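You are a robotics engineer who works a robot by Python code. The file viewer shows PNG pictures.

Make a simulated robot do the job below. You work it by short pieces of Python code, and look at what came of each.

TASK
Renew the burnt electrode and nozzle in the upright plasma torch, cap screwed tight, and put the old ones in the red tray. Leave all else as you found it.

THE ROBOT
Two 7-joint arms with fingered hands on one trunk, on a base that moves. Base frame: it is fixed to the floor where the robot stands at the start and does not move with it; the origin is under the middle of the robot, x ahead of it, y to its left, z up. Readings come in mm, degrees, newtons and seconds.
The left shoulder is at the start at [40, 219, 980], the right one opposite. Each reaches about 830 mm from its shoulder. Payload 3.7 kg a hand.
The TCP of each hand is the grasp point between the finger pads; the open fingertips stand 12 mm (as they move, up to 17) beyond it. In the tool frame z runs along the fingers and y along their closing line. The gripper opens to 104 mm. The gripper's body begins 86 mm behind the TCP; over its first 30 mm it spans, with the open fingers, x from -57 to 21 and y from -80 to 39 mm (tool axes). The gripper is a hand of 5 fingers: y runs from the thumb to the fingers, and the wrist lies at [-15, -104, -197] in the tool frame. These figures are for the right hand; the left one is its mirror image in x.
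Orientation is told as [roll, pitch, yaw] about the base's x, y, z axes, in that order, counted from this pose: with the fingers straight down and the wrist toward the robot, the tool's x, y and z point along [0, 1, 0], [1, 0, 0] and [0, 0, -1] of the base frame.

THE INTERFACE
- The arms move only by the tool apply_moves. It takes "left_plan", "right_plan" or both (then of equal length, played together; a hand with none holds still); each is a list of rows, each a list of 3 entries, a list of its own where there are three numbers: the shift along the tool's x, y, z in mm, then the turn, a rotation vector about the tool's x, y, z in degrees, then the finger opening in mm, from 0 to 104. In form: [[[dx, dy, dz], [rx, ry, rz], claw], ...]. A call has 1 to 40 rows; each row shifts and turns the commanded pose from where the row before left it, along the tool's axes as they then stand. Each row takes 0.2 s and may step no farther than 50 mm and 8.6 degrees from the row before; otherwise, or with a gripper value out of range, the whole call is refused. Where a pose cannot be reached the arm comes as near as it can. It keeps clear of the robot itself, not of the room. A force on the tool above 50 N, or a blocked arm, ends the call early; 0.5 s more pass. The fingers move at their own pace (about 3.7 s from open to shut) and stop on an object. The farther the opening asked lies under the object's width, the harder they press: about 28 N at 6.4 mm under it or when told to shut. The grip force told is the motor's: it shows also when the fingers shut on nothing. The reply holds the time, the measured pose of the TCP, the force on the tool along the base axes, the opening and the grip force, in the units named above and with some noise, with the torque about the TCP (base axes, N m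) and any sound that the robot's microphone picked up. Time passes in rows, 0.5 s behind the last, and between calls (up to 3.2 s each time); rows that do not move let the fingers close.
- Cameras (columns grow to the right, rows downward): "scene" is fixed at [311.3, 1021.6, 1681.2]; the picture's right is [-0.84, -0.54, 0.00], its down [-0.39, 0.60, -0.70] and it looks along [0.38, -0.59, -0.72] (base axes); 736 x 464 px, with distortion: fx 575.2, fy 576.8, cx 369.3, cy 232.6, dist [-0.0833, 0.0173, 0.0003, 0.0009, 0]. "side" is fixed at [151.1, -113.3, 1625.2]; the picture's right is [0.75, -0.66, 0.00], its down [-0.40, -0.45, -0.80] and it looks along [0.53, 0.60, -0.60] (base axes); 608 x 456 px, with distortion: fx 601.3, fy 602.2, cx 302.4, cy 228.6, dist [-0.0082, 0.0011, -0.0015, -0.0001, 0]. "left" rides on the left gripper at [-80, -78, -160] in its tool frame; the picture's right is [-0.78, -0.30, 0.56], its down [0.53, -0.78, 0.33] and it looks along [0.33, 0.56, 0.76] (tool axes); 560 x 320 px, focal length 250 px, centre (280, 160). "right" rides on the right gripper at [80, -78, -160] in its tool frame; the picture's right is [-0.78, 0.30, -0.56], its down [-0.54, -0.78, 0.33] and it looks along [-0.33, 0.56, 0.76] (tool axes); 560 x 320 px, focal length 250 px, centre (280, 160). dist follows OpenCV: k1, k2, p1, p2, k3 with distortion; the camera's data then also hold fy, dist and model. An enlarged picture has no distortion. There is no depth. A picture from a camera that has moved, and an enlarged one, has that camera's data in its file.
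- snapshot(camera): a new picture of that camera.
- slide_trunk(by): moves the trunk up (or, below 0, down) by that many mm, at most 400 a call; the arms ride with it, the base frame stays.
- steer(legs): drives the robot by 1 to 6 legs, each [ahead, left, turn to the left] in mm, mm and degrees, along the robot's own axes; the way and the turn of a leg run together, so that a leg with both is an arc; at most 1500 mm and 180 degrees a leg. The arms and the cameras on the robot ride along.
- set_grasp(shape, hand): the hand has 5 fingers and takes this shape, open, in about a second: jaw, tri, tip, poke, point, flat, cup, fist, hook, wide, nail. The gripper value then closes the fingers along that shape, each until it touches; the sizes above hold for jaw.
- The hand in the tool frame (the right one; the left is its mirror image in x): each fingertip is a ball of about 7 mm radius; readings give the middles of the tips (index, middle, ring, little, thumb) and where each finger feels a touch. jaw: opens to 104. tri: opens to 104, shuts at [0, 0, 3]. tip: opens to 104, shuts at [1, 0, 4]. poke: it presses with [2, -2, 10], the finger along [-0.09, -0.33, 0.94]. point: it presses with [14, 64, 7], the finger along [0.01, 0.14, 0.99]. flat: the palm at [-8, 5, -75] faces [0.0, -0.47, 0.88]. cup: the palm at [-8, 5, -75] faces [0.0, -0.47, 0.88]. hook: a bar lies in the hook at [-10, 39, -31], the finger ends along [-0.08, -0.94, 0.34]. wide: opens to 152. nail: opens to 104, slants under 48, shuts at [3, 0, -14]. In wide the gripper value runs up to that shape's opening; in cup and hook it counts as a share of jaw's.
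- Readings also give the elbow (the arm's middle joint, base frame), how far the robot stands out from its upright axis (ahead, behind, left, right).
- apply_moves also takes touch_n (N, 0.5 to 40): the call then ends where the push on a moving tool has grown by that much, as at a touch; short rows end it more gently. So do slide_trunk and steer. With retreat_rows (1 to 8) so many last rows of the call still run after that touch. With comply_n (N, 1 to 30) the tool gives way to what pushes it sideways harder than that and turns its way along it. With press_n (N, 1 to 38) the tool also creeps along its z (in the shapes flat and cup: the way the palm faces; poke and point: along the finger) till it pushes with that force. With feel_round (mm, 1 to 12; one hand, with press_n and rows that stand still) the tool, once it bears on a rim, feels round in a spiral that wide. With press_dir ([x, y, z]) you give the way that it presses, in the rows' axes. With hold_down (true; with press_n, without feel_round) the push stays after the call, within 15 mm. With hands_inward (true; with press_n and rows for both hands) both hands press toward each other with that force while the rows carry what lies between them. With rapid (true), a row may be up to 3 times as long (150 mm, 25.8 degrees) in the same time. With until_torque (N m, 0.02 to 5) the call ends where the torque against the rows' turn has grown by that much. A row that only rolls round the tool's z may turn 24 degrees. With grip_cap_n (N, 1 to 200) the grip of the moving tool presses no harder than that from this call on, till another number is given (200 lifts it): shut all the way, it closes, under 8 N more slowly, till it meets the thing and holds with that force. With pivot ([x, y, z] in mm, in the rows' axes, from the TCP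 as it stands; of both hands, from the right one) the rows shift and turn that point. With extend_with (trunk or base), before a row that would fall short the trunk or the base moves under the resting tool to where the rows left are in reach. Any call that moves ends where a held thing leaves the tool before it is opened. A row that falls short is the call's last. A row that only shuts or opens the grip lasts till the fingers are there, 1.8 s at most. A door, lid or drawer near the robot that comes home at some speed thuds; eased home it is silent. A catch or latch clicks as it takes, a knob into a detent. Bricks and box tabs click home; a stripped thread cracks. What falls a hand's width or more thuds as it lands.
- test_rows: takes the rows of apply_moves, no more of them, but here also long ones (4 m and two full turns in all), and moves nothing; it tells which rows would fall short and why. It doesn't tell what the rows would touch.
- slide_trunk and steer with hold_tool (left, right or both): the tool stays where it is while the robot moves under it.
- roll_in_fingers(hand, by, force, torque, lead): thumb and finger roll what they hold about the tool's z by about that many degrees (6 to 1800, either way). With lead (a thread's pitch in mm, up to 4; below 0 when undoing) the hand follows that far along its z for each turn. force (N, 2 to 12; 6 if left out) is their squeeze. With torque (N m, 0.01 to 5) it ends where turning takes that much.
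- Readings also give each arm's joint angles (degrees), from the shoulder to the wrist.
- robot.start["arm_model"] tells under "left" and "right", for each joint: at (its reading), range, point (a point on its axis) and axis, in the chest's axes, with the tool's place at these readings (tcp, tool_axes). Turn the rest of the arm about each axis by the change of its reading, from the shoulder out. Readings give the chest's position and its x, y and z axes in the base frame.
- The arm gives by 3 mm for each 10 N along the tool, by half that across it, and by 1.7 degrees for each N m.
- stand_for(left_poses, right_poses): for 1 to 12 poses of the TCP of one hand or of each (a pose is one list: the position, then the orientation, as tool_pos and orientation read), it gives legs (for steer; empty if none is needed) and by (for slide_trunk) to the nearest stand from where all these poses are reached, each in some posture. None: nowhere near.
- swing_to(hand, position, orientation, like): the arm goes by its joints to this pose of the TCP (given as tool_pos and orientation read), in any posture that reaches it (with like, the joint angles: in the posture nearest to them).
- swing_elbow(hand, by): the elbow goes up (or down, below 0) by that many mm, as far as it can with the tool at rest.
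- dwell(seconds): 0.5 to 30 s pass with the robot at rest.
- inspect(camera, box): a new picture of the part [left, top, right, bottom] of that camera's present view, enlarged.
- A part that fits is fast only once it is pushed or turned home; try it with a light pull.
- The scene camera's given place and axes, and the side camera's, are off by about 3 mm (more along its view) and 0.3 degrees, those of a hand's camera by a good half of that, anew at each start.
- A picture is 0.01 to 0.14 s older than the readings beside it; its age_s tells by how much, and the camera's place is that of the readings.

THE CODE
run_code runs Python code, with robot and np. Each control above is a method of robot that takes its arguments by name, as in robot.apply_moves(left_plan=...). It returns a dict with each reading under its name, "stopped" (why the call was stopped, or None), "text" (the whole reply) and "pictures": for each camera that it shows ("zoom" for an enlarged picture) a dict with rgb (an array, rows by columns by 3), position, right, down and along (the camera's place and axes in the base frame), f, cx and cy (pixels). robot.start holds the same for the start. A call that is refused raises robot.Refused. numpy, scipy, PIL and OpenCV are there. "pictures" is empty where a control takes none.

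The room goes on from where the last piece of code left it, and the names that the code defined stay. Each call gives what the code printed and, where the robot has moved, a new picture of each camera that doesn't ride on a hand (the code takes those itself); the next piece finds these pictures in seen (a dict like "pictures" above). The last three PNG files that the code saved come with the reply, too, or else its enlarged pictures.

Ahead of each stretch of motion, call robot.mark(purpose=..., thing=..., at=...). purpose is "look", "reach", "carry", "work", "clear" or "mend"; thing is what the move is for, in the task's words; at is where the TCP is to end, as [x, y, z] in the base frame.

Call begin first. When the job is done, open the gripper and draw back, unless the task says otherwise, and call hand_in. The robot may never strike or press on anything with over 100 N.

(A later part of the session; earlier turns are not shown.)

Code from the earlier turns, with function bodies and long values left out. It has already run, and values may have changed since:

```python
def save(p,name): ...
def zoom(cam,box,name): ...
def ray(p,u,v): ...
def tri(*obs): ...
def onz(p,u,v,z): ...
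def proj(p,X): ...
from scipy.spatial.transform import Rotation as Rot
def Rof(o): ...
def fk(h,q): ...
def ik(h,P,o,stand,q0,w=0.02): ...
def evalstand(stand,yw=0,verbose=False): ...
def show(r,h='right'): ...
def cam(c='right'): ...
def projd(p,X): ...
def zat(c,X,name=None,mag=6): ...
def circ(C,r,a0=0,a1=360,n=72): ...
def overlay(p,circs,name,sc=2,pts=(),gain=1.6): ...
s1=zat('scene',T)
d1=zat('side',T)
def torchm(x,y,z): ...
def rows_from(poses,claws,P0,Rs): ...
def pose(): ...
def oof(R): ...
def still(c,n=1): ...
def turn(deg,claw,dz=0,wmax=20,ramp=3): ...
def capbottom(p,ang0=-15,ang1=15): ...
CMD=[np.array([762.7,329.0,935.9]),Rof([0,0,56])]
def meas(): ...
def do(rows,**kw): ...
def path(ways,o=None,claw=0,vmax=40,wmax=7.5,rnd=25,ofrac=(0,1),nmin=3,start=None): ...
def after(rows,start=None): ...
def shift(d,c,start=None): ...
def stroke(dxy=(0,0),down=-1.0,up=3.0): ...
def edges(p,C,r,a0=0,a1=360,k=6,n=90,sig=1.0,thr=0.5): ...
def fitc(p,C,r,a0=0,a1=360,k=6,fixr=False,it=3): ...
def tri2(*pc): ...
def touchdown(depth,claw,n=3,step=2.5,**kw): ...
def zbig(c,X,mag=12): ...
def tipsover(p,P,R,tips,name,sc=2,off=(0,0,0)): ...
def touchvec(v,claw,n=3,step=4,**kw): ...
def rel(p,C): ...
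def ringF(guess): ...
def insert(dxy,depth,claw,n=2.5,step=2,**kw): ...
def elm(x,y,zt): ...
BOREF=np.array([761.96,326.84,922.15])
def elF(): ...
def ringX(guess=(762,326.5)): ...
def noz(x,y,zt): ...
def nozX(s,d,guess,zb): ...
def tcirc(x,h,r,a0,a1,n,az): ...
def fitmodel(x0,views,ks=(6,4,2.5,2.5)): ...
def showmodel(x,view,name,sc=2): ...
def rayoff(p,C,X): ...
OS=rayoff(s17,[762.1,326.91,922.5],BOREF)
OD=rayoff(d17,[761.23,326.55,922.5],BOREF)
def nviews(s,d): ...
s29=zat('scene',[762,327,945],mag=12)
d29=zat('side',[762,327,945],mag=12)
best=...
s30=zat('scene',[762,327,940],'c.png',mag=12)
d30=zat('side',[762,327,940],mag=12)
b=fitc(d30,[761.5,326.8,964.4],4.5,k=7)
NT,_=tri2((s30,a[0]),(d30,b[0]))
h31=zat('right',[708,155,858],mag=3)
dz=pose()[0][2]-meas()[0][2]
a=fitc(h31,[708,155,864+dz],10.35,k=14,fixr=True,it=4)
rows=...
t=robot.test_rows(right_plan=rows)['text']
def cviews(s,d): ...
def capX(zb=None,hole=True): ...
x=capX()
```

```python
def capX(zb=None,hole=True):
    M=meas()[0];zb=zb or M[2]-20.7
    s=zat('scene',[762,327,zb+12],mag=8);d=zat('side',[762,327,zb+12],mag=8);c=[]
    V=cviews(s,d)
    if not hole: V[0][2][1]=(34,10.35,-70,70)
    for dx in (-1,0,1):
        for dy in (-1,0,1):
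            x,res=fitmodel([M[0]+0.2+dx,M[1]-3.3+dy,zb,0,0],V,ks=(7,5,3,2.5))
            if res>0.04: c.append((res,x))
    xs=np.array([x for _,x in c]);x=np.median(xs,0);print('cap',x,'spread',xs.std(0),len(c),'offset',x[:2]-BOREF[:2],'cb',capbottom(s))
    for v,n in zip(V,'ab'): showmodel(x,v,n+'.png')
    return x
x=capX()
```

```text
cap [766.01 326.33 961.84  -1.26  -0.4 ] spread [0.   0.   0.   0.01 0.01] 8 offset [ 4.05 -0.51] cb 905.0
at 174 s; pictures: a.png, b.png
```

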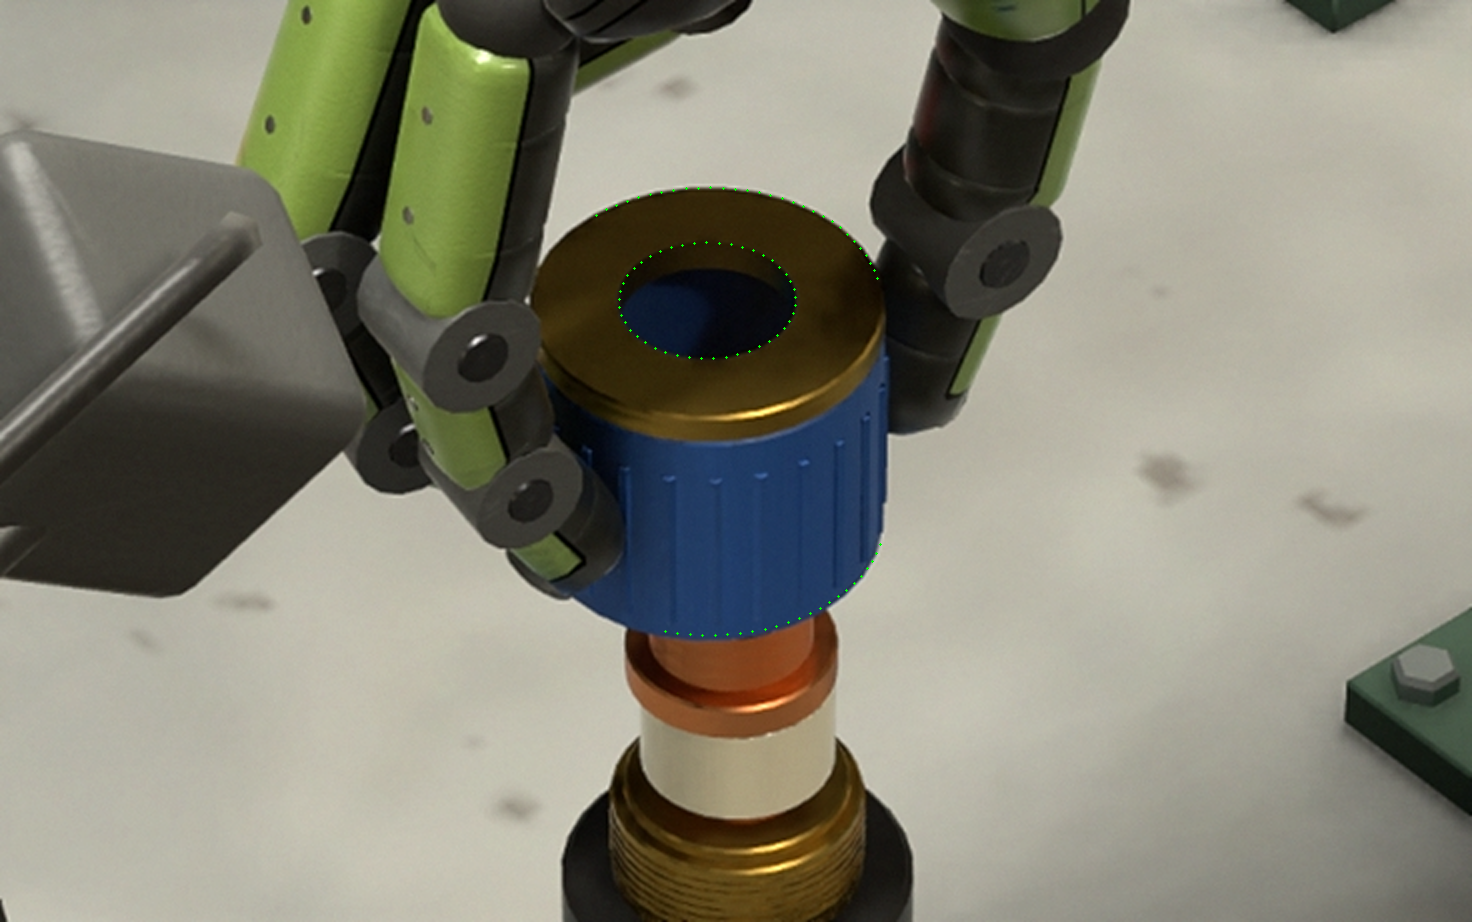

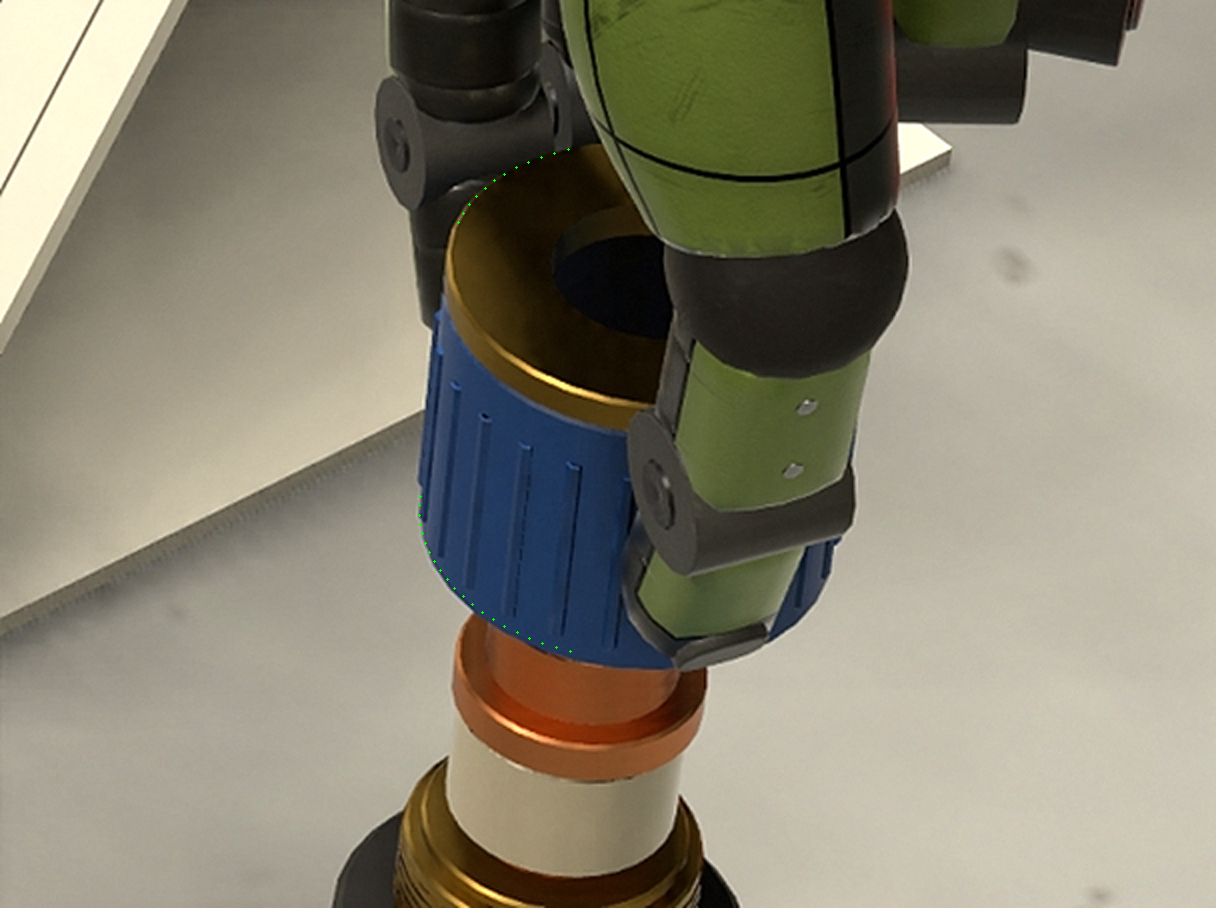

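```python
V=cviews(s1,d1);V[0][2][1]=(34,10.35,-70,70);X_TIGHT,_=fitmodel([762,326.8,914,0,0],V);print('as found',X_TIGHT)
r=insert([-2.9,0.3],34,23,n=3,step=4)
x=capX()
```

```text
as found [760.99 326.85 914.99  -0.67   0.85]
time: 176.2 | tool_pos: [760.2, 330.9, 947.5] | orientation: [0.0, 0.1, 55.6] | wrist_force: [-0.2, -0.3, 0.0] | torque: [0.01, 0.0, -0.05] | finger_gap: 30.1 | grip_force: 27.7 | fingertips: [[9.2, 22.6, 4.0], [-8.9, 23.6, 4.3], [-25.0, -4.8, -65.1], [-37.3, -4.6, -70.0], [-0.5, -24.1, 2.8]] | touch: [[7.7, 19.1, 4.3], [-7.8, 19.7, 3.5], -, -, [-1.1, -20.1, 3.5]] | joint angles: [110.8, 32.3, -85.9, 101.6, -79.9, 65.5, -162.4] | right joints allow a turn about the tool's z of: [160.0, 0.0]
   pose [759.32 331.78 947.86] [ 0.17  0.15 55.7 ] stopped None
   cmd [760.6 332.5 945.5] [ 0.  0. 56.] meas-cmd [-0.84 -1.16  2.18]
cap [760.98 326.9  927.76  -1.11  -0.49] spread [0.05 0.03 0.   0.06 0.08] 9 offset [-0.98  0.06] cb 926.4
at 176 s; pictures: scene, side, a.png, b.png
```

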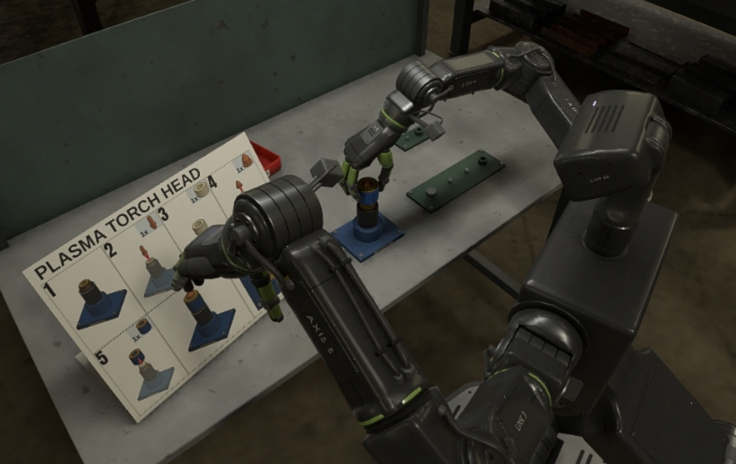

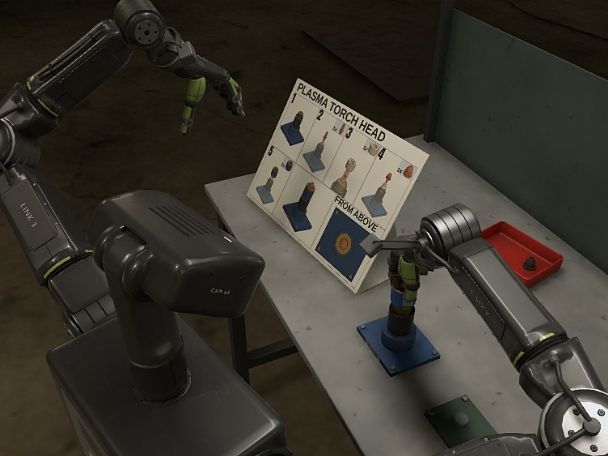

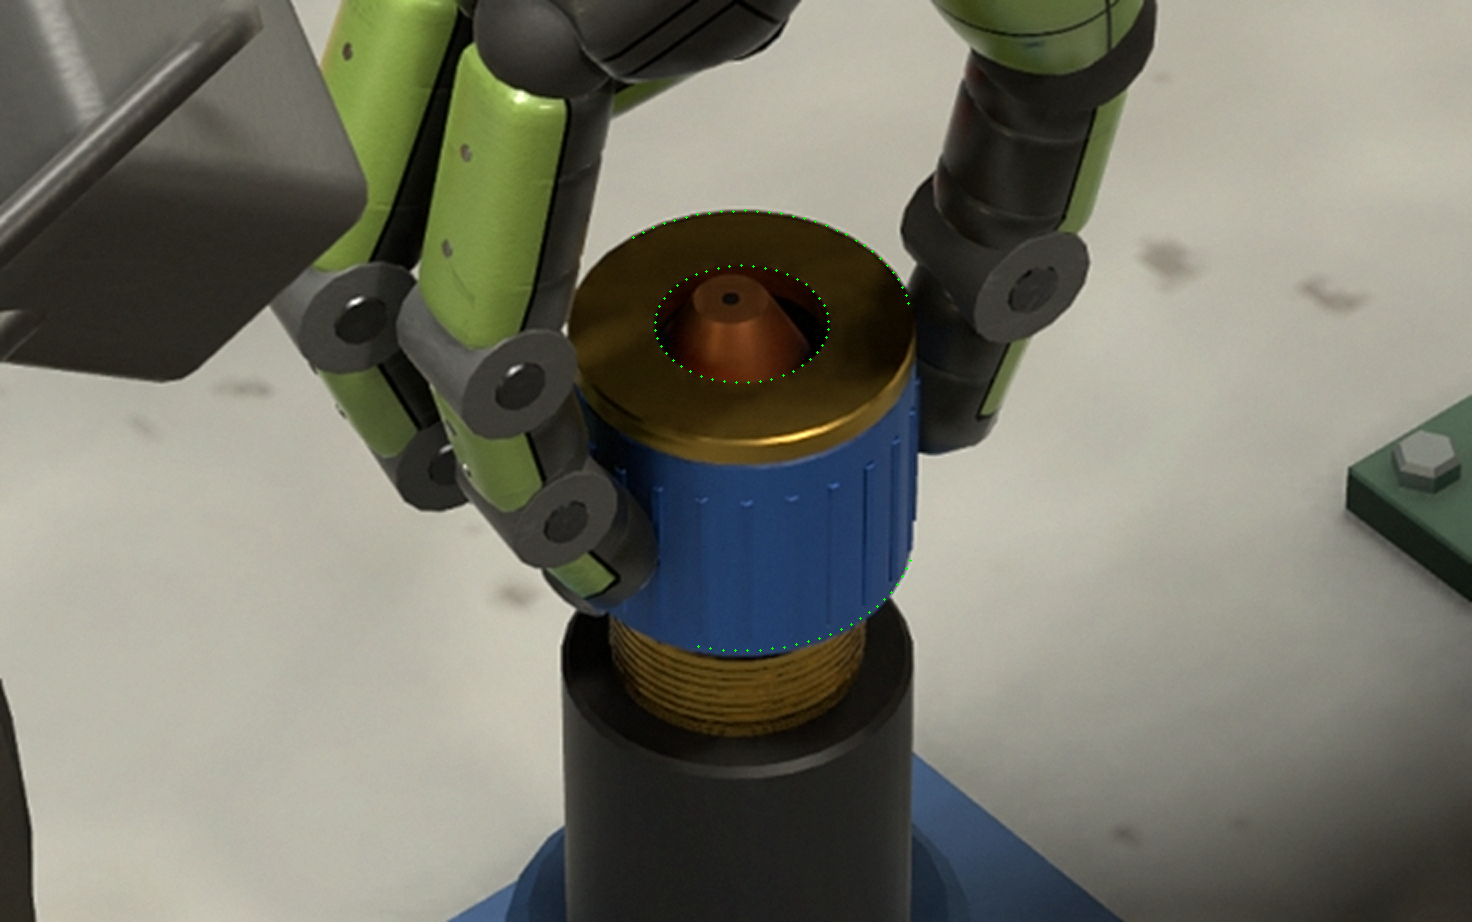

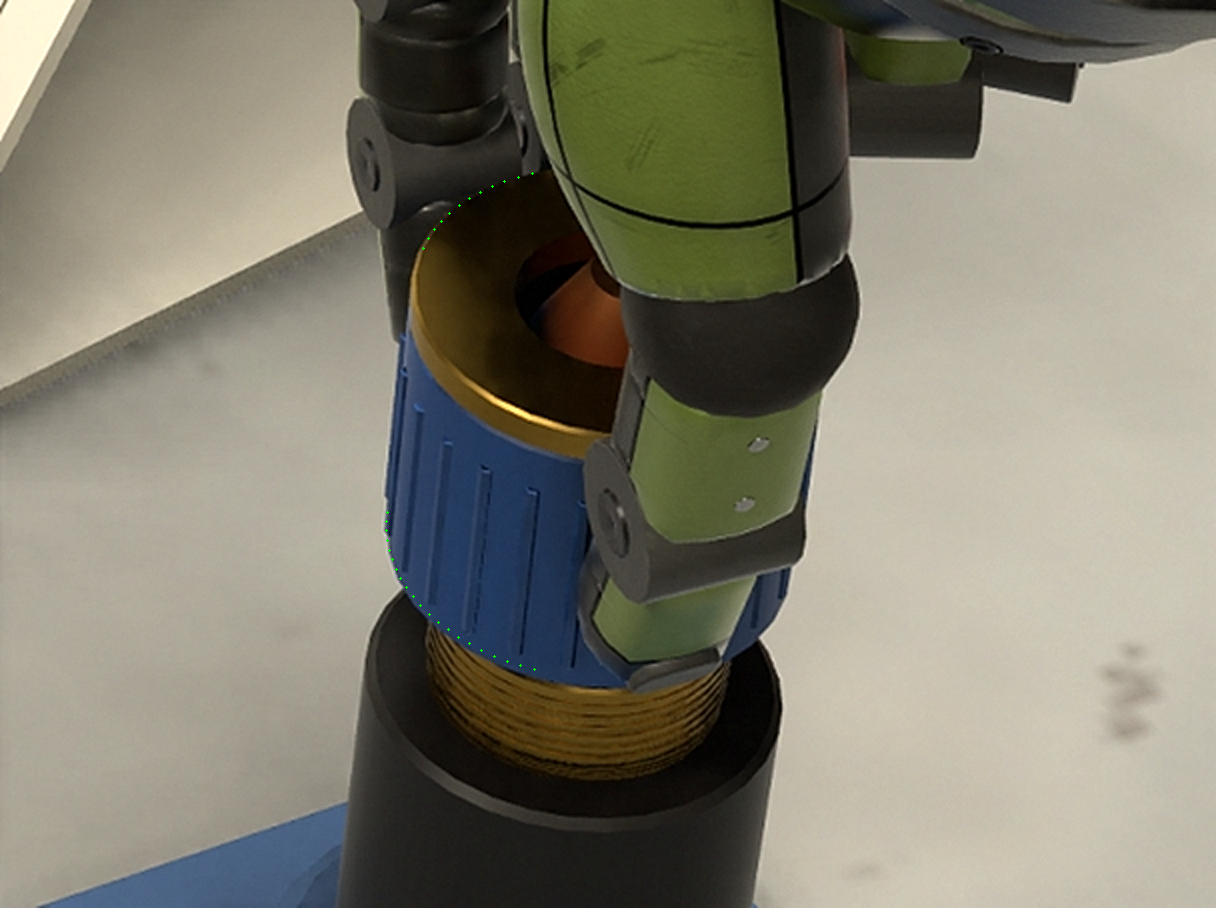

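```python
r=insert([0.7,-0.1],14,23,n=5,step=2)
x=capX(hole=False)
```

```text
time: 178.0 | tool_pos: [761.7, 329.9, 941.5] | orientation: [0.0, 0.0, 55.6] | wrist_force: [0.3, 0.9, 0.4] | torque: [0.0, 0.03, 0.0] | finger_gap: 30.2 | grip_force: 27.9 | fingertips: [[9.2, 22.6, 4.0], [-8.9, 23.6, 4.3], [-25.0, -4.8, -65.1], [-37.3, -4.6, -70.0], [-0.5, -24.1, 2.8]] | touch: [[6.8, 18.5, 3.8], [-8.2, 19.7, 4.0], -, -, [-1.2, -19.9, 2.5]] | joint angles: [110.0, 32.4, -86.1, 101.8, -80.6, 65.0, -162.5] | right joints allow a turn about the tool's z of: [170.0, 0.0] | stopped in row 7 (right hand): the force on the tool changed by as much as was asked; the commanded pose now lies on the row's line, as far along as the tool got
   pose [762.47 331.46 941.69] [ 0.13  0.09 55.76] stopped stopped in row 7 (right hand): the force on the tool changed by as much as was asked; the commanded pose now lies on the row's line, as far along as the tool got
   cmd [762.08 330.68 941.59] [ 0.07  0.05 55.68] meas-cmd [0. 0. 0.]
cap [762.83 326.99 921.75  -0.6    0.58] spread [0.17 0.21 0.09 0.68 1.26] 9 offset [0.87 0.15] cb 921.9
at 178 s; pictures: scene, side, a.png, b.png
```

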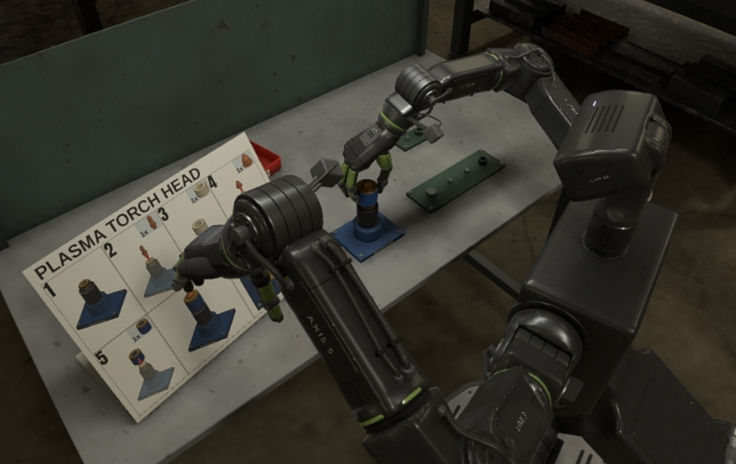

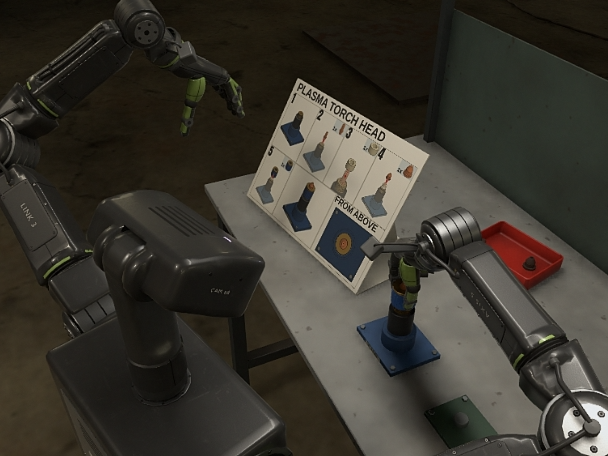

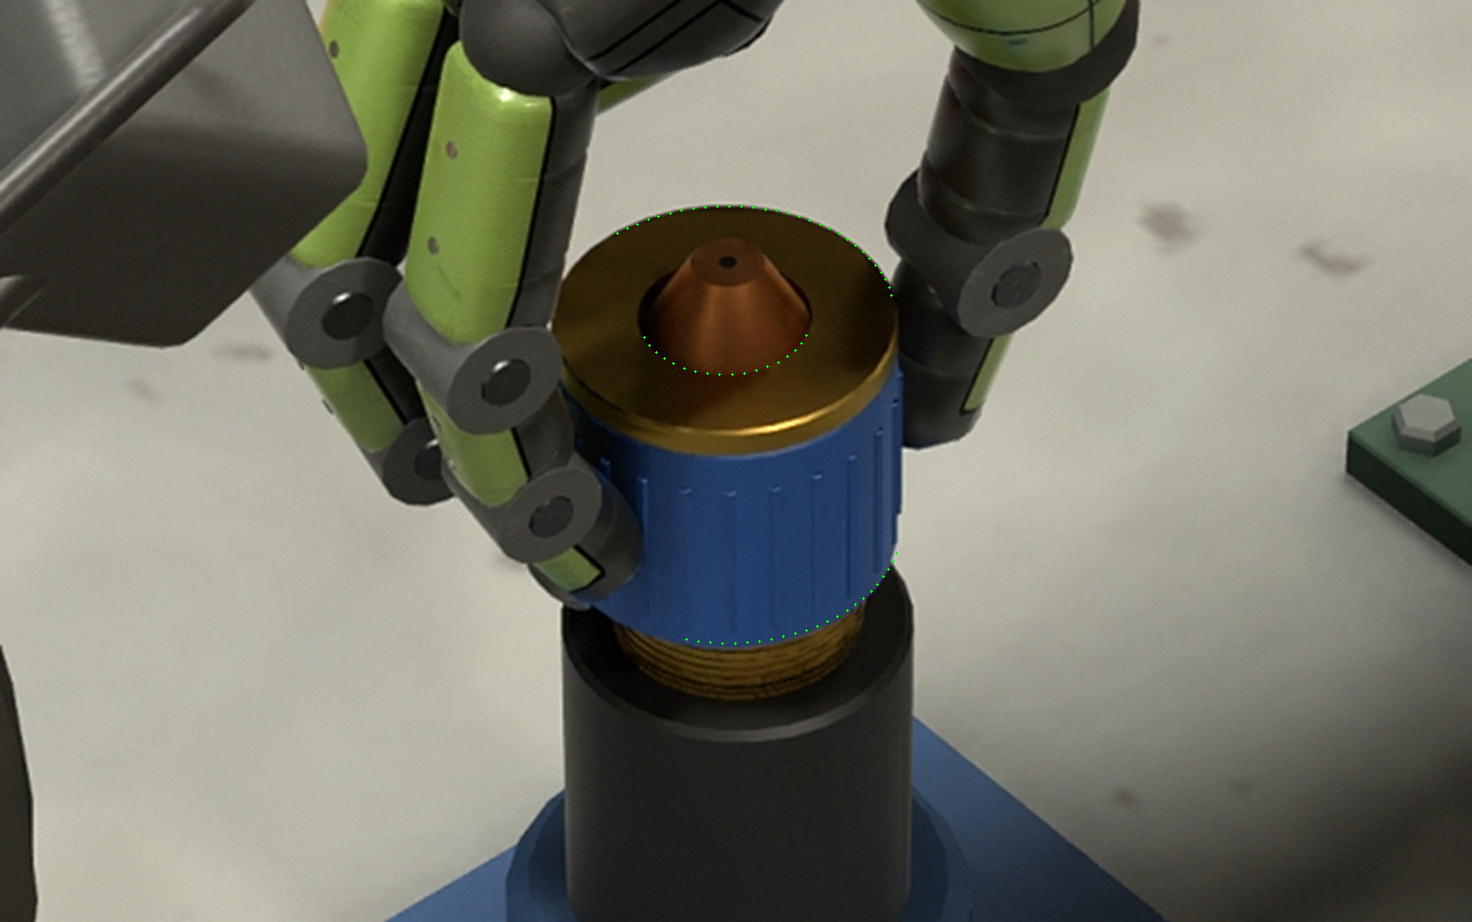

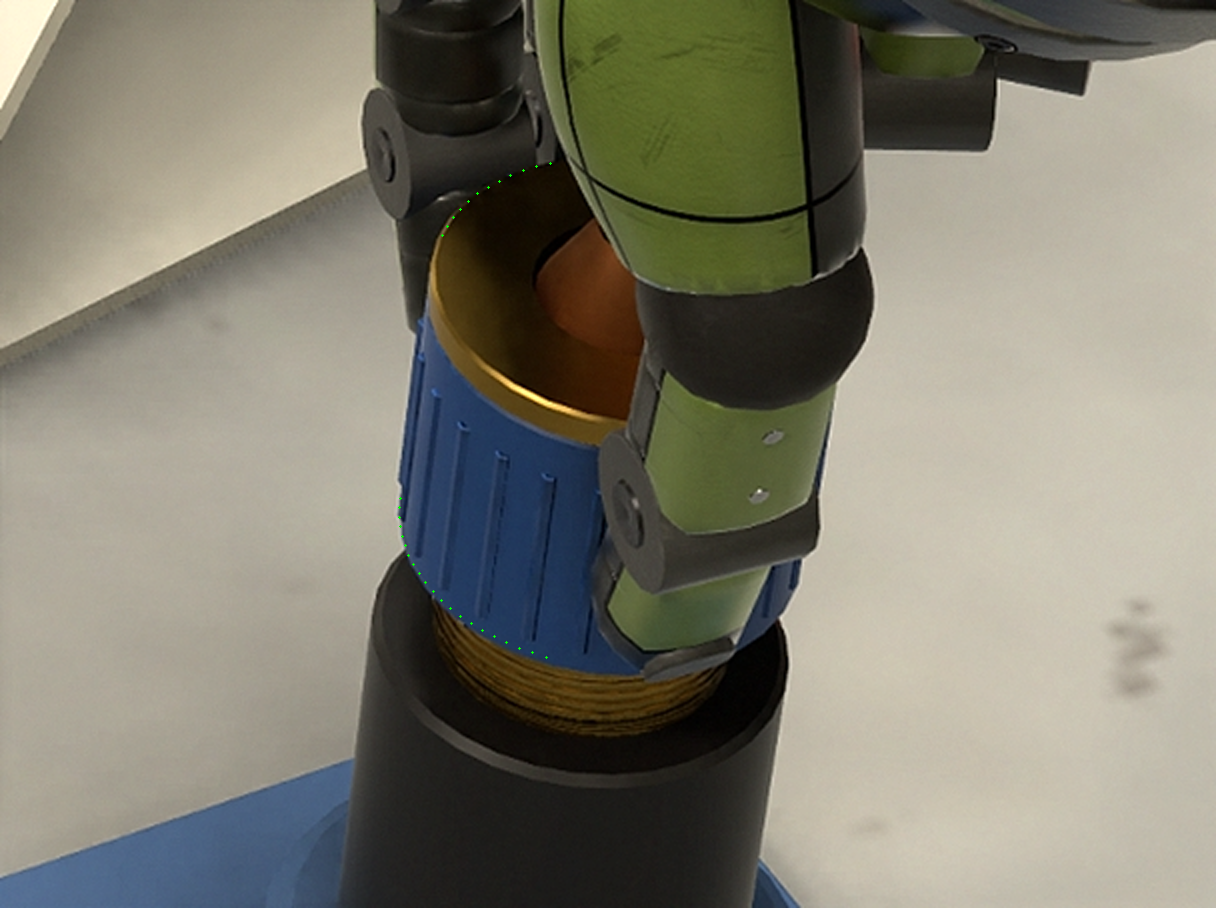

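```python
r=insert([-1.2,-0.2],6,23,n=6,step=1.5)
x=capX(hole=False)
```

```text
time: 179.4 | tool_pos: [760.9, 331.2, 937.8] | orientation: [0.1, -0.2, 55.6] | wrist_force: [-0.2, 1.6, 5.2] | torque: [0.03, 0.0, 0.07] | finger_gap: 30.3 | grip_force: 27.5 | fingertips: [[9.2, 22.6, 4.0], [-8.2, 24.6, 4.4], [-25.0, -4.8, -65.1], [-37.3, -4.6, -70.0], [-0.5, -24.1, 2.8]] | touch: [[7.4, 19.5, 4.5], [-7.6, 20.6, 4.1], -, -, [0.1, -19.1, 3.0]] | joint angles: [109.7, 32.8, -86.1, 102.6, -81.2, 64.5, -162.0] | right joints allow a turn about the tool's z of: [170.0, 0.0]
   pose [760.87 331.16 938.82] [ 0.17 -0.19 55.65] stopped None
   cmd [760.1  332.2  935.09] [ 0.  0. 56.] meas-cmd [ 0.78 -1.02  3.22]
cap [761.81 326.91 919.15  -0.44  -1.31] spread [0.53 0.36 0.85 0.47 1.26] 6 offset [-0.15  0.07] cb 918.9
at 179 s; pictures: scene, side, a.png, b.png
```

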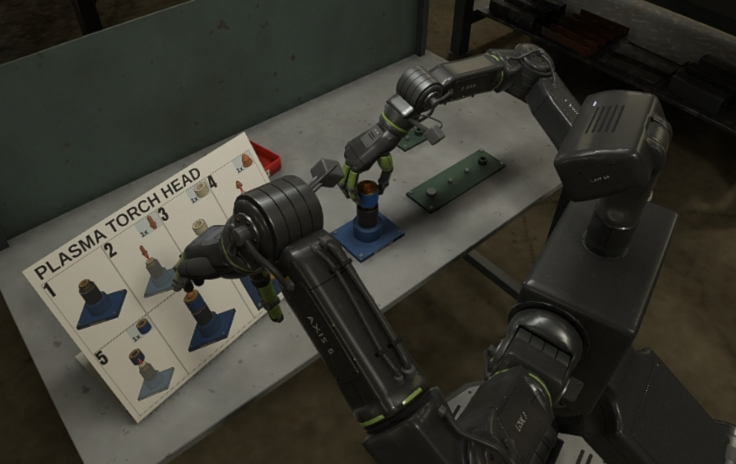

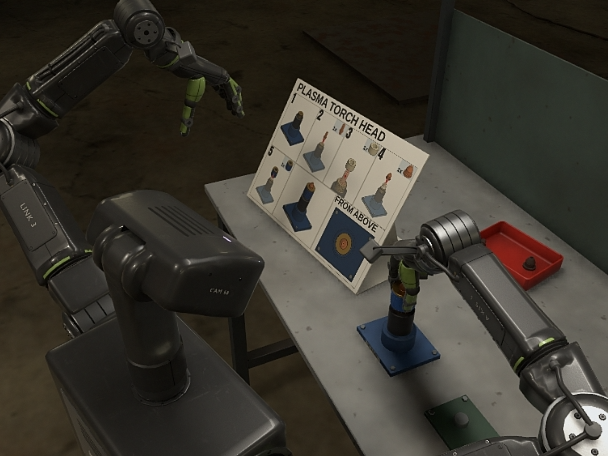

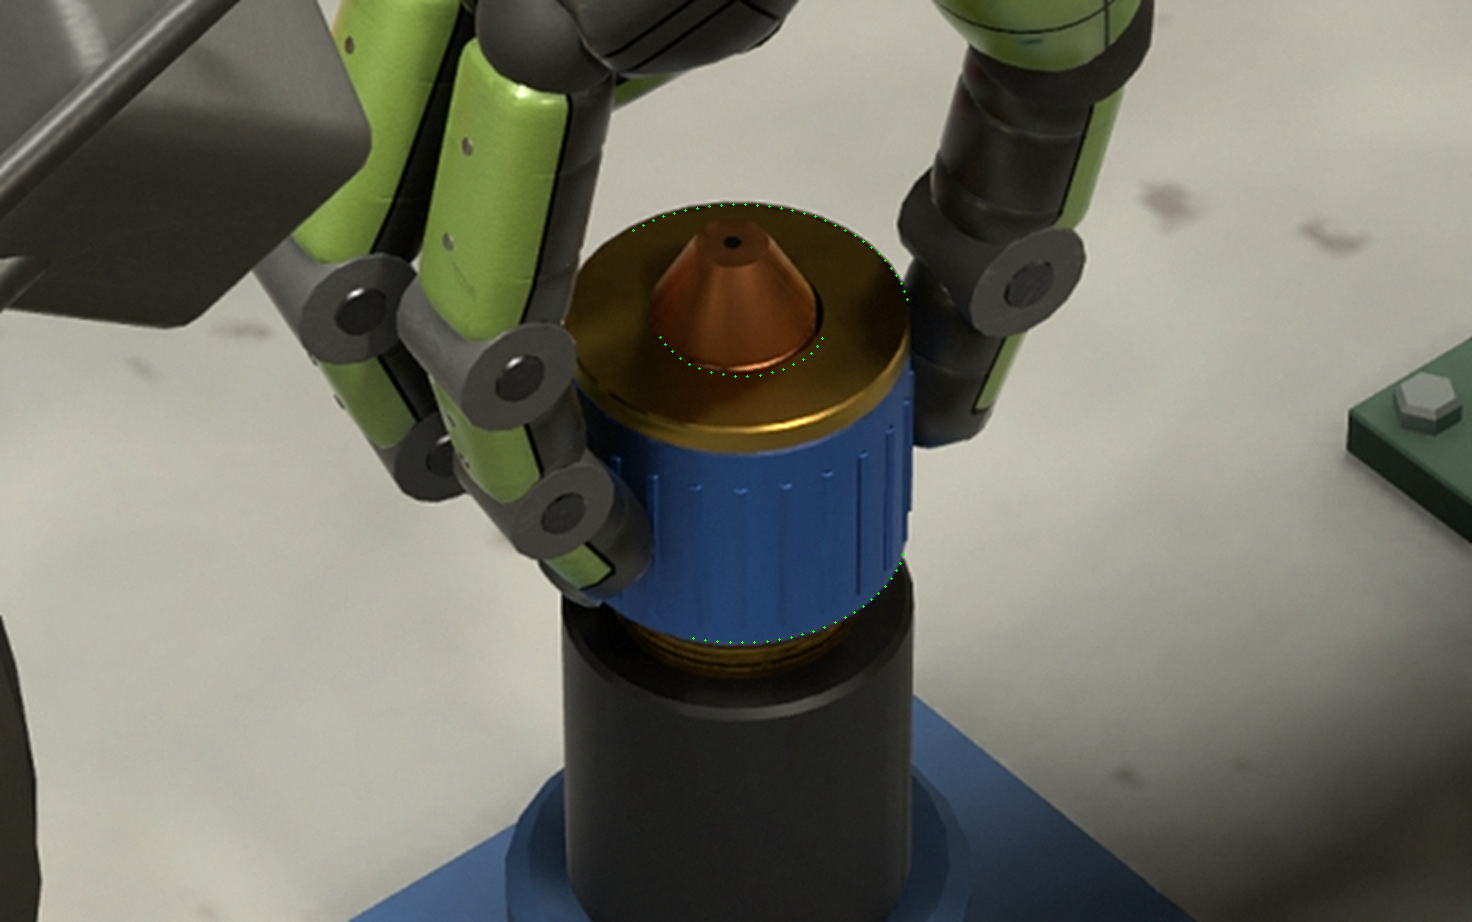

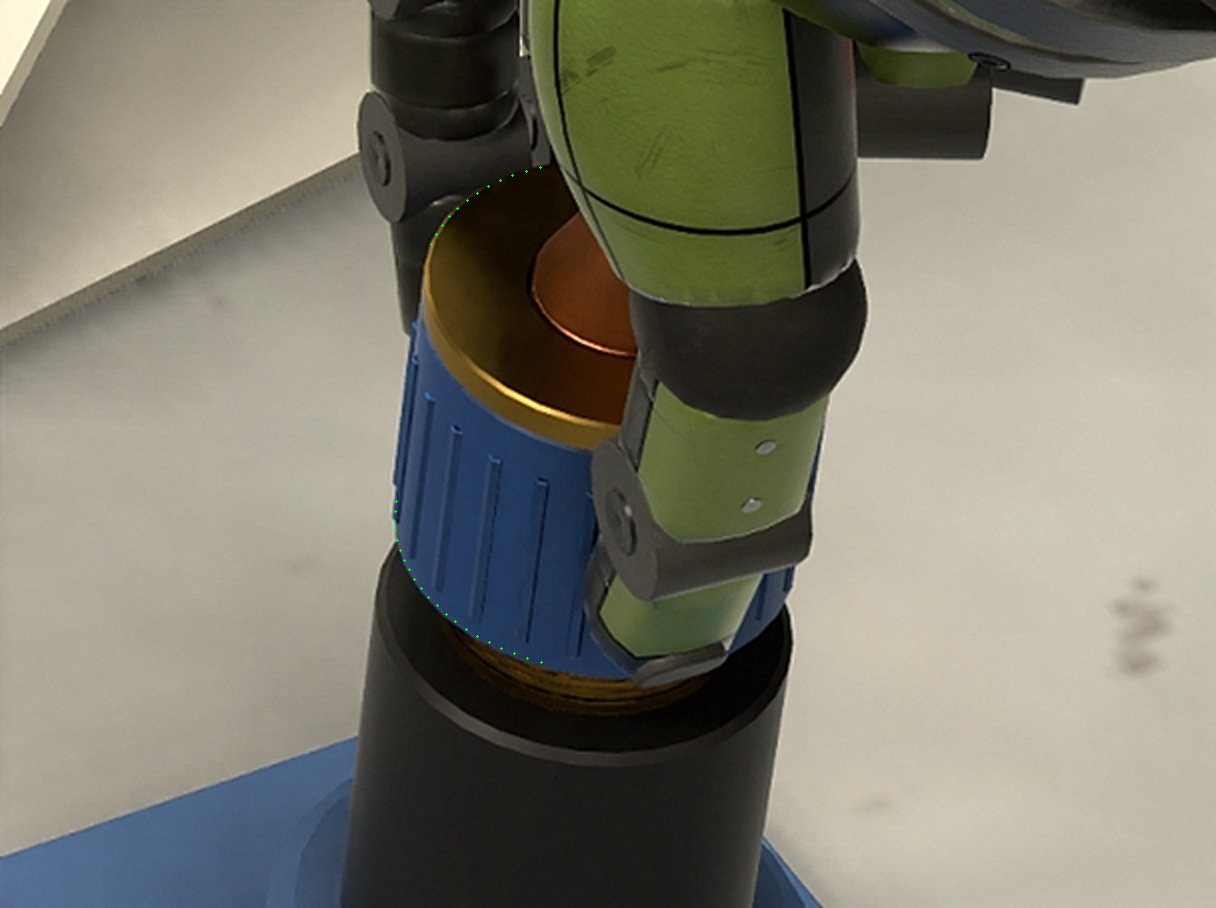

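```python
def turnb(deg,claw,d=(0,0,0),wmax=18,ramp=2,start=None):
    P0,Rs=start or CMD
    for n in range(1,41):
        w=np.minimum(np.minimum(np.arange(1,n+1),np.arange(n,0,-1)),float(ramp))-0.3
        if w.max()/w.sum()*abs(deg)<=wmax: break
    u=np.cumsum(w)/w.sum()
    return rows_from([(P0+np.array(d,float)*a,Rot.from_euler('z',deg*a,degrees=True).as_matrix()@Rs) for a in u],[claw]*n,P0,Rs)
robot.mark(purpose='work',thing='cap of the plasma torch',at=[762,331,934])
r=do(turnb(-132,23,d=(3.0,-0.9,-0.4),wmax=14),until_torque=0.25)
s3=zat('scene',[762,329,945],'b.png');print(capbottom(s3,5,35),capbottom(s1,5,35));h3=zat('right',[762,329,935],'a.png',mag=3)
```

```text
time: 181.9 | tool_pos: [764.0, 331.5, 938.2] | orientation: [0.2, 0.5, -75.8] | wrist_force: [1.0, 5.9, 7.0] | torque: [0.0, 0.01, 0.02] | finger_gap: 31.5 | grip_force: 28.1 | fingertips: [[8.7, 22.0, 2.2], [-9.4, 22.8, 3.1], [-25.0, -4.8, -65.1], [-37.3, -4.6, -70.0], [-1.4, -25.3, 2.9]] | touch: [[6.7, 18.1, 3.7], [-8.8, 18.7, 3.1], -, -, [-1.6, -21.1, 2.7]] | joint angles: [123.8, -2.0, -105.6, 75.7, -74.1, 114.4, -36.7] | right joints allow a turn about the tool's z of: [40.0, -140.0]
   pose [763.68 329.24 938.48] [  0.3    0.45 -75.86] stopped None
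   cmd [763.1  331.3  934.69] [  0.   0. -76.] meas-cmd [ 0.74 -0.93  3.65]
918.4 914.1
at 182 s; pictures: scene, side, b.png, a.png
```

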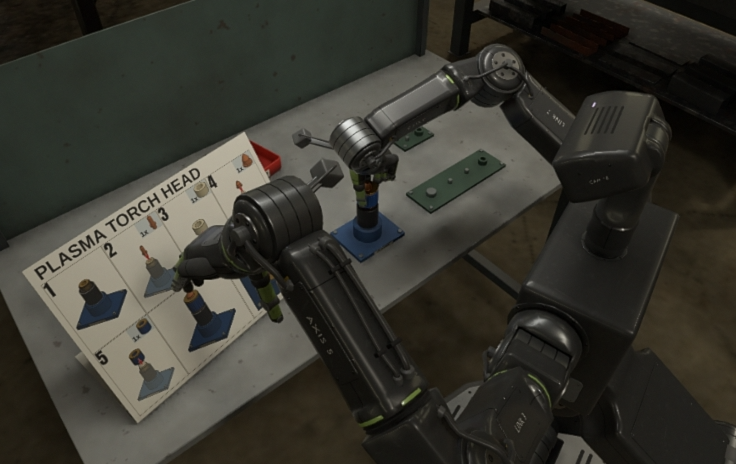

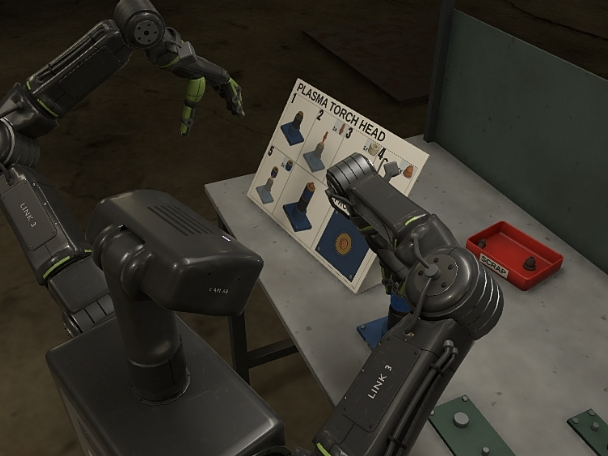

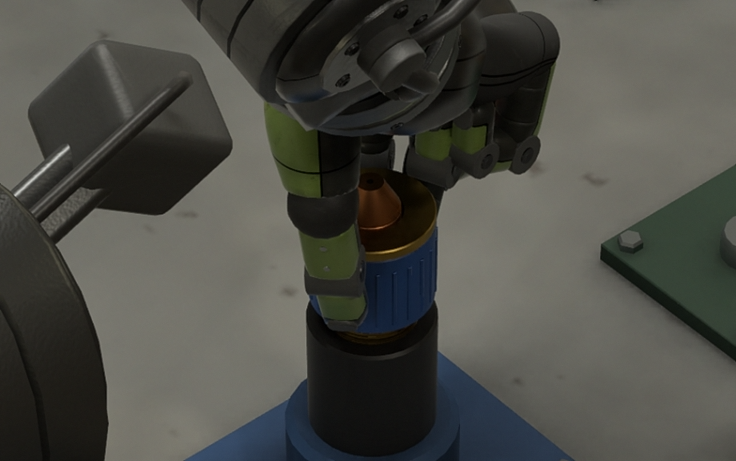

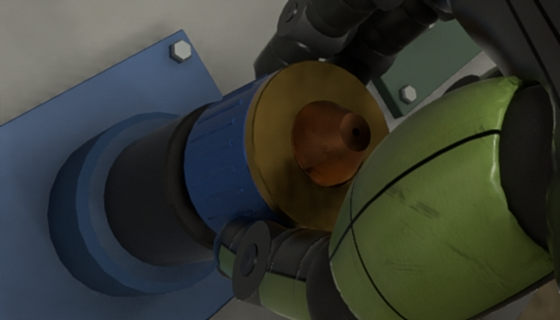

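```python
cb=918.4;ton=132
def regrip(cb):
    rows=still(41)
    rows+=turnb(56-oof(CMD[1])[2],41,d=np.array([762.8,331.8,cb+20.5])-CMD[0],wmax=22)
    return rows+still(23)
for k in range(6):
    rows=regrip(cb);rows+=turnb(-132,23,d=(0,0,-1.3),start=after(rows))
    r=do(rows);ton+=132
    s3=zat('scene',[762,329,945],'b.png');c=capbottom(s3,5,35);print(ton,c)
    bad=not(0.35<cb-c<0.9);cb=c
    if bad or r['stopped'] or abs(r['right_torque'][2])>0.15 or cb<915.1: break
```

```text
time: 188.8 | tool_pos: [759.8, 330.6, 937.7] | orientation: [0.1, -0.1, -76.2] | wrist_force: [-1.5, 0.9, 0.6] | torque: [0.08, 0.07, 0.03] | finger_gap: 29.7 | grip_force: 28.0 | fingertips: [[9.7, 23.9, 4.9], [-8.5, 23.4, 3.7], [-25.0, -5.5, -65.3], [-36.3, -4.6, -71.0], [0.6, -23.0, 2.8]] | touch: [[9.0, 19.8, 4.0], [-7.0, 19.5, 4.1], -, -, [1.5, -19.9, 3.8]] | joint angles: [124.6, -2.6, -106.5, 75.9, -72.9, 114.2, -36.1] | right joints allow a turn about the tool's z of: [40.0, -140.0]
   pose [760.93 331.44 937.71] [  0.1   -0.04 -76.3 ] stopped None
   cmd [762.8 331.8 937.6] [  0.   0. -76.] meas-cmd [-2.44 -0.78  0.11]
264 917.7
time: 194.3 | tool_pos: [761.6, 330.3, 937.4] | orientation: [0.1, 0.0, -76.1] | wrist_force: [-1.1, 3.5, 3.5] | torque: [0.05, 0.02, 0.05] | finger_gap: 28.9 | grip_force: 25.5 | fingertips: [[9.7, 23.9, 4.9], [-11.0, 23.0, 4.0], [-24.5, -5.4, -64.8], [-37.5, -6.6, -69.9], [0.6, -23.0, 2.8]] | touch: [[6.5, 19.7, 4.0], [-8.6, 19.1, 4.3], -, -, [-0.4, -19.8, 2.7]] | joint angles: [125.0, -2.6, -107.2, 75.8, -72.5, 113.7, -36.7] | right joints allow a turn about the tool's z of: [40.0, -140.0]
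   pose [761.75 330.18 937.1 ] [  0.09   0.06 -76.  ] stopped None
   cmd [762.8 331.8 936.9] [  0.   0. -76.] meas-cmd [-1.13 -1.56  0.35]
396 917.1
time: 201.0 | tool_pos: [762.2, 330.4, 935.5] | orientation: [0.1, -0.3, -76.4] | wrist_force: [-0.5, 2.9, 1.8] | torque: [0.1, 0.01, 0.07] | finger_gap: 30.1 | grip_force: 27.9 | fingertips: [[8.8, 22.9, 3.6], [-11.0, 23.0, 4.0], [-25.3, -3.7, -65.5], [-36.3, -5.2, -71.2], [-0.4, -25.7, 2.6]] | touch: [[7.6, 19.1, 4.3], [-9.2, 19.6, 3.4], -, -, [-1.9, -21.1, 2.9]] | joint angles: [124.3, -2.8, -106.6, 75.5, -73.2, 114.4, -36.2] | right joints allow a turn about the tool's z of: [40.0, -140.0]
   pose [762.81 330.66 935.82] [  0.2   -0.36 -76.43] stopped None
   cmd [762.8 331.8 936.3] [  0.   0. -76.] meas-cmd [-0.29 -1.27 -0.64]
528 916.5
time: 206.4 | tool_pos: [761.0, 330.0, 935.1] | orientation: [-0.2, -0.3, -76.4] | wrist_force: [-1.8, 0.1, 0.4] | torque: [0.02, 0.0, -0.01] | finger_gap: 28.9 | grip_force: 25.8 | fingertips: [[8.8, 22.9, 3.6], [-7.2, 23.4, 4.4], [-25.4, -4.9, -66.5], [-37.1, -5.7, -71.0], [-0.4, -25.7, 2.6]] | touch: [[9.2, 18.1, 3.3], [-6.2, 19.5, 3.9], -, -, [-0.6, -19.7, 2.4]] | joint angles: [124.4, -2.9, -106.8, 75.4, -72.9, 114.4, -36.3] | right joints allow a turn about the tool's z of: [40.0, -140.0]
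   pose [762.18 329.8  934.63] [ -0.23  -0.22 -76.47] stopped None
   cmd [762.8 331.8 935.7] [  0.   0. -76.] meas-cmd [-1.21 -1.9  -0.84]
660 915.9
time: 212.0 | tool_pos: [762.6, 329.6, 934.7] | orientation: [0.0, 0.3, -76.2] | wrist_force: [0.8, 4.9, 0.7] | torque: [0.05, 0.02, 0.05] | finger_gap: 30.6 | grip_force: 27.7 | fingertips: [[8.8, 22.9, 3.6], [-9.8, 22.7, 3.1], [-25.4, -4.9, -66.5], [-37.0, -6.3, -70.8], [0.1, -25.5, 3.6]] | touch: [[6.9, 18.8, 3.9], [-8.3, 19.8, 2.7], -, -, [-1.0, -20.9, 3.2]] | joint angles: [124.5, -2.4, -107.0, 76.1, -72.7, 113.5, -36.1] | right joints allow a turn about the tool's z of: [40.0, -140.0]
   pose [762.69 330.14 934.87] [  0.02   0.22 -76.15] stopped None
   cmd [762.8 331.8 935.1] [  0.   0. -76.] meas-cmd [-0.15 -1.93 -0.31]
792 915.4
time: 218.3 | tool_pos: [764.3, 330.1, 932.8] | orientation: [-0.2, 0.0, -76.7] | wrist_force: [0.4, 3.5, 3.1] | torque: [0.01, -0.02, 0.05] | finger_gap: 30.8 | grip_force: 28.3 | fingertips: [[9.7, 22.8, 4.4], [-9.1, 22.4, 4.6], [-25.4, -4.9, -66.5], [-36.7, -5.1, -70.6], [0.1, -25.5, 3.6]] | touch: [[7.9, 17.8, 4.2], [-8.4, 19.1, 3.7], -, -, [-1.6, -21.1, 2.6]] | joint angles: [124.0, -2.8, -107.0, 75.4, -73.0, 114.0, -36.0] | right joints allow a turn about the tool's z of: [40.0, -140.0]
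   pose [763.3  330.11 932.92] [ -0.05  -0.04 -76.75] stopped None
   cmd [762.8 331.8 934.6] [  0.   0. -76.] meas-cmd [ 1.   -1.69 -1.74]
924 914.8
at 218 s; pictures: scene, side, b.png
```

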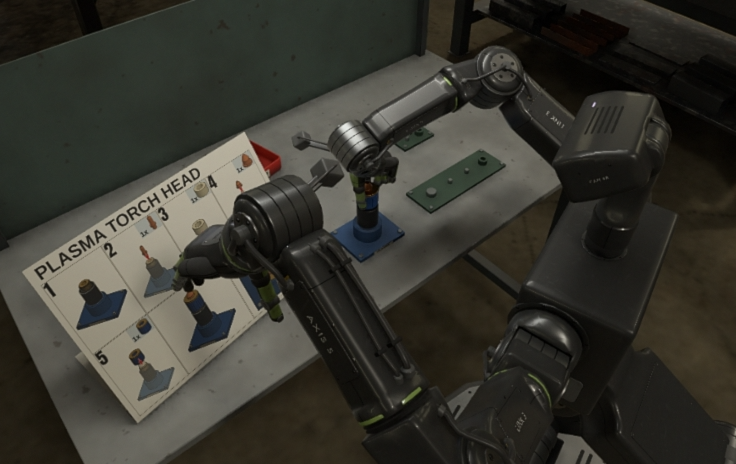

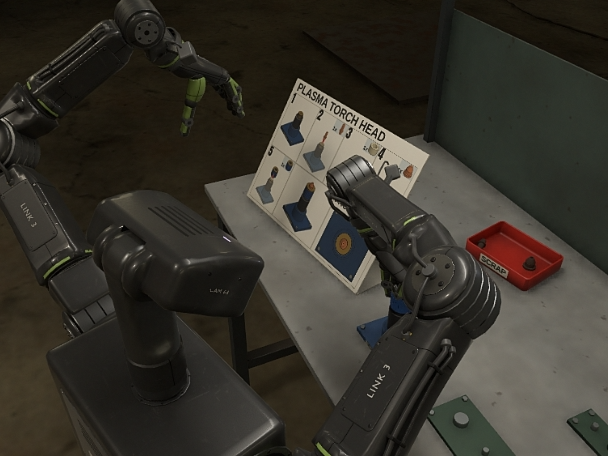

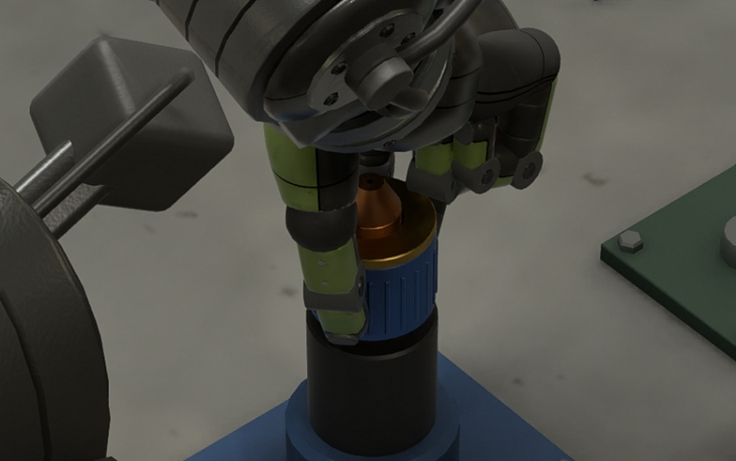

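```python
r=do(regrip(cb+0.7))
Pk=CMD[0].copy()
r=do(turnb(-132,23,d=(0,0,-0.9),wmax=14),until_torque=0.45)
s3=zat('scene',[762,329,945],'b.png');cb=capbottom(s3,5,35);print(cb)
```

```text
time: 222.8 | tool_pos: [762.1, 331.0, 932.4] | orientation: [0.4, 0.0, 55.7] | wrist_force: [-1.7, -1.5, 0.6] | torque: [0.02, 0.02, 0.04] | finger_gap: 31.1 | grip_force: 28.1 | fingertips: [[9.5, 23.6, 4.1], [-10.0, 23.6, 4.3], [-25.9, -6.9, -59.6], [-36.0, -6.8, -66.0], [0.6, -23.9, 2.9]] | touch: [[6.0, 20.9, 4.2], [-8.1, 18.8, 4.0], -, -, [0.4, -20.1, 3.5]] | joint angles: [111.3, 32.8, -89.1, 102.5, -79.9, 62.4, -162.6] | right joints allow a turn about the tool's z of: [170.0, 0.0]
   pose [762.53 330.45 933.36] [ 0.28  0.12 55.66] stopped None
   cmd [762.8 331.8 936. ] [ 0.  0. 56.] meas-cmd [-0.48 -1.08 -3.12]
time: 225.4 | tool_pos: [761.8, 331.1, 933.2] | orientation: [0.0, 0.2, -76.6] | wrist_force: [-2.0, 1.7, 0.1] | torque: [-0.02, 0.02, 0.05] | finger_gap: 29.6 | grip_force: 27.9 | fingertips: [[10.8, 23.0, 3.7], [-10.0, 23.6, 4.3], [-24.3, -4.0, -66.2], [-37.0, -5.8, -70.8], [-1.1, -24.6, 3.6]] | touch: [[7.1, 20.0, 4.0], [-8.0, 18.3, 4.3], -, -, [-1.3, -19.4, 3.4]] | joint angles: [123.4, -2.4, -105.7, 75.9, -73.9, 114.6, -35.5] | right joints allow a turn about the tool's z of: [40.0, -140.0]
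   pose [762.53 330.37 932.02] [  0.14   0.14 -76.43] stopped None
   cmd [762.8 331.8 935.1] [  0.   0. -76.] meas-cmd [-0.63 -1.07 -2.49]
914.2
at 225 s; pictures: scene, side, b.png
```

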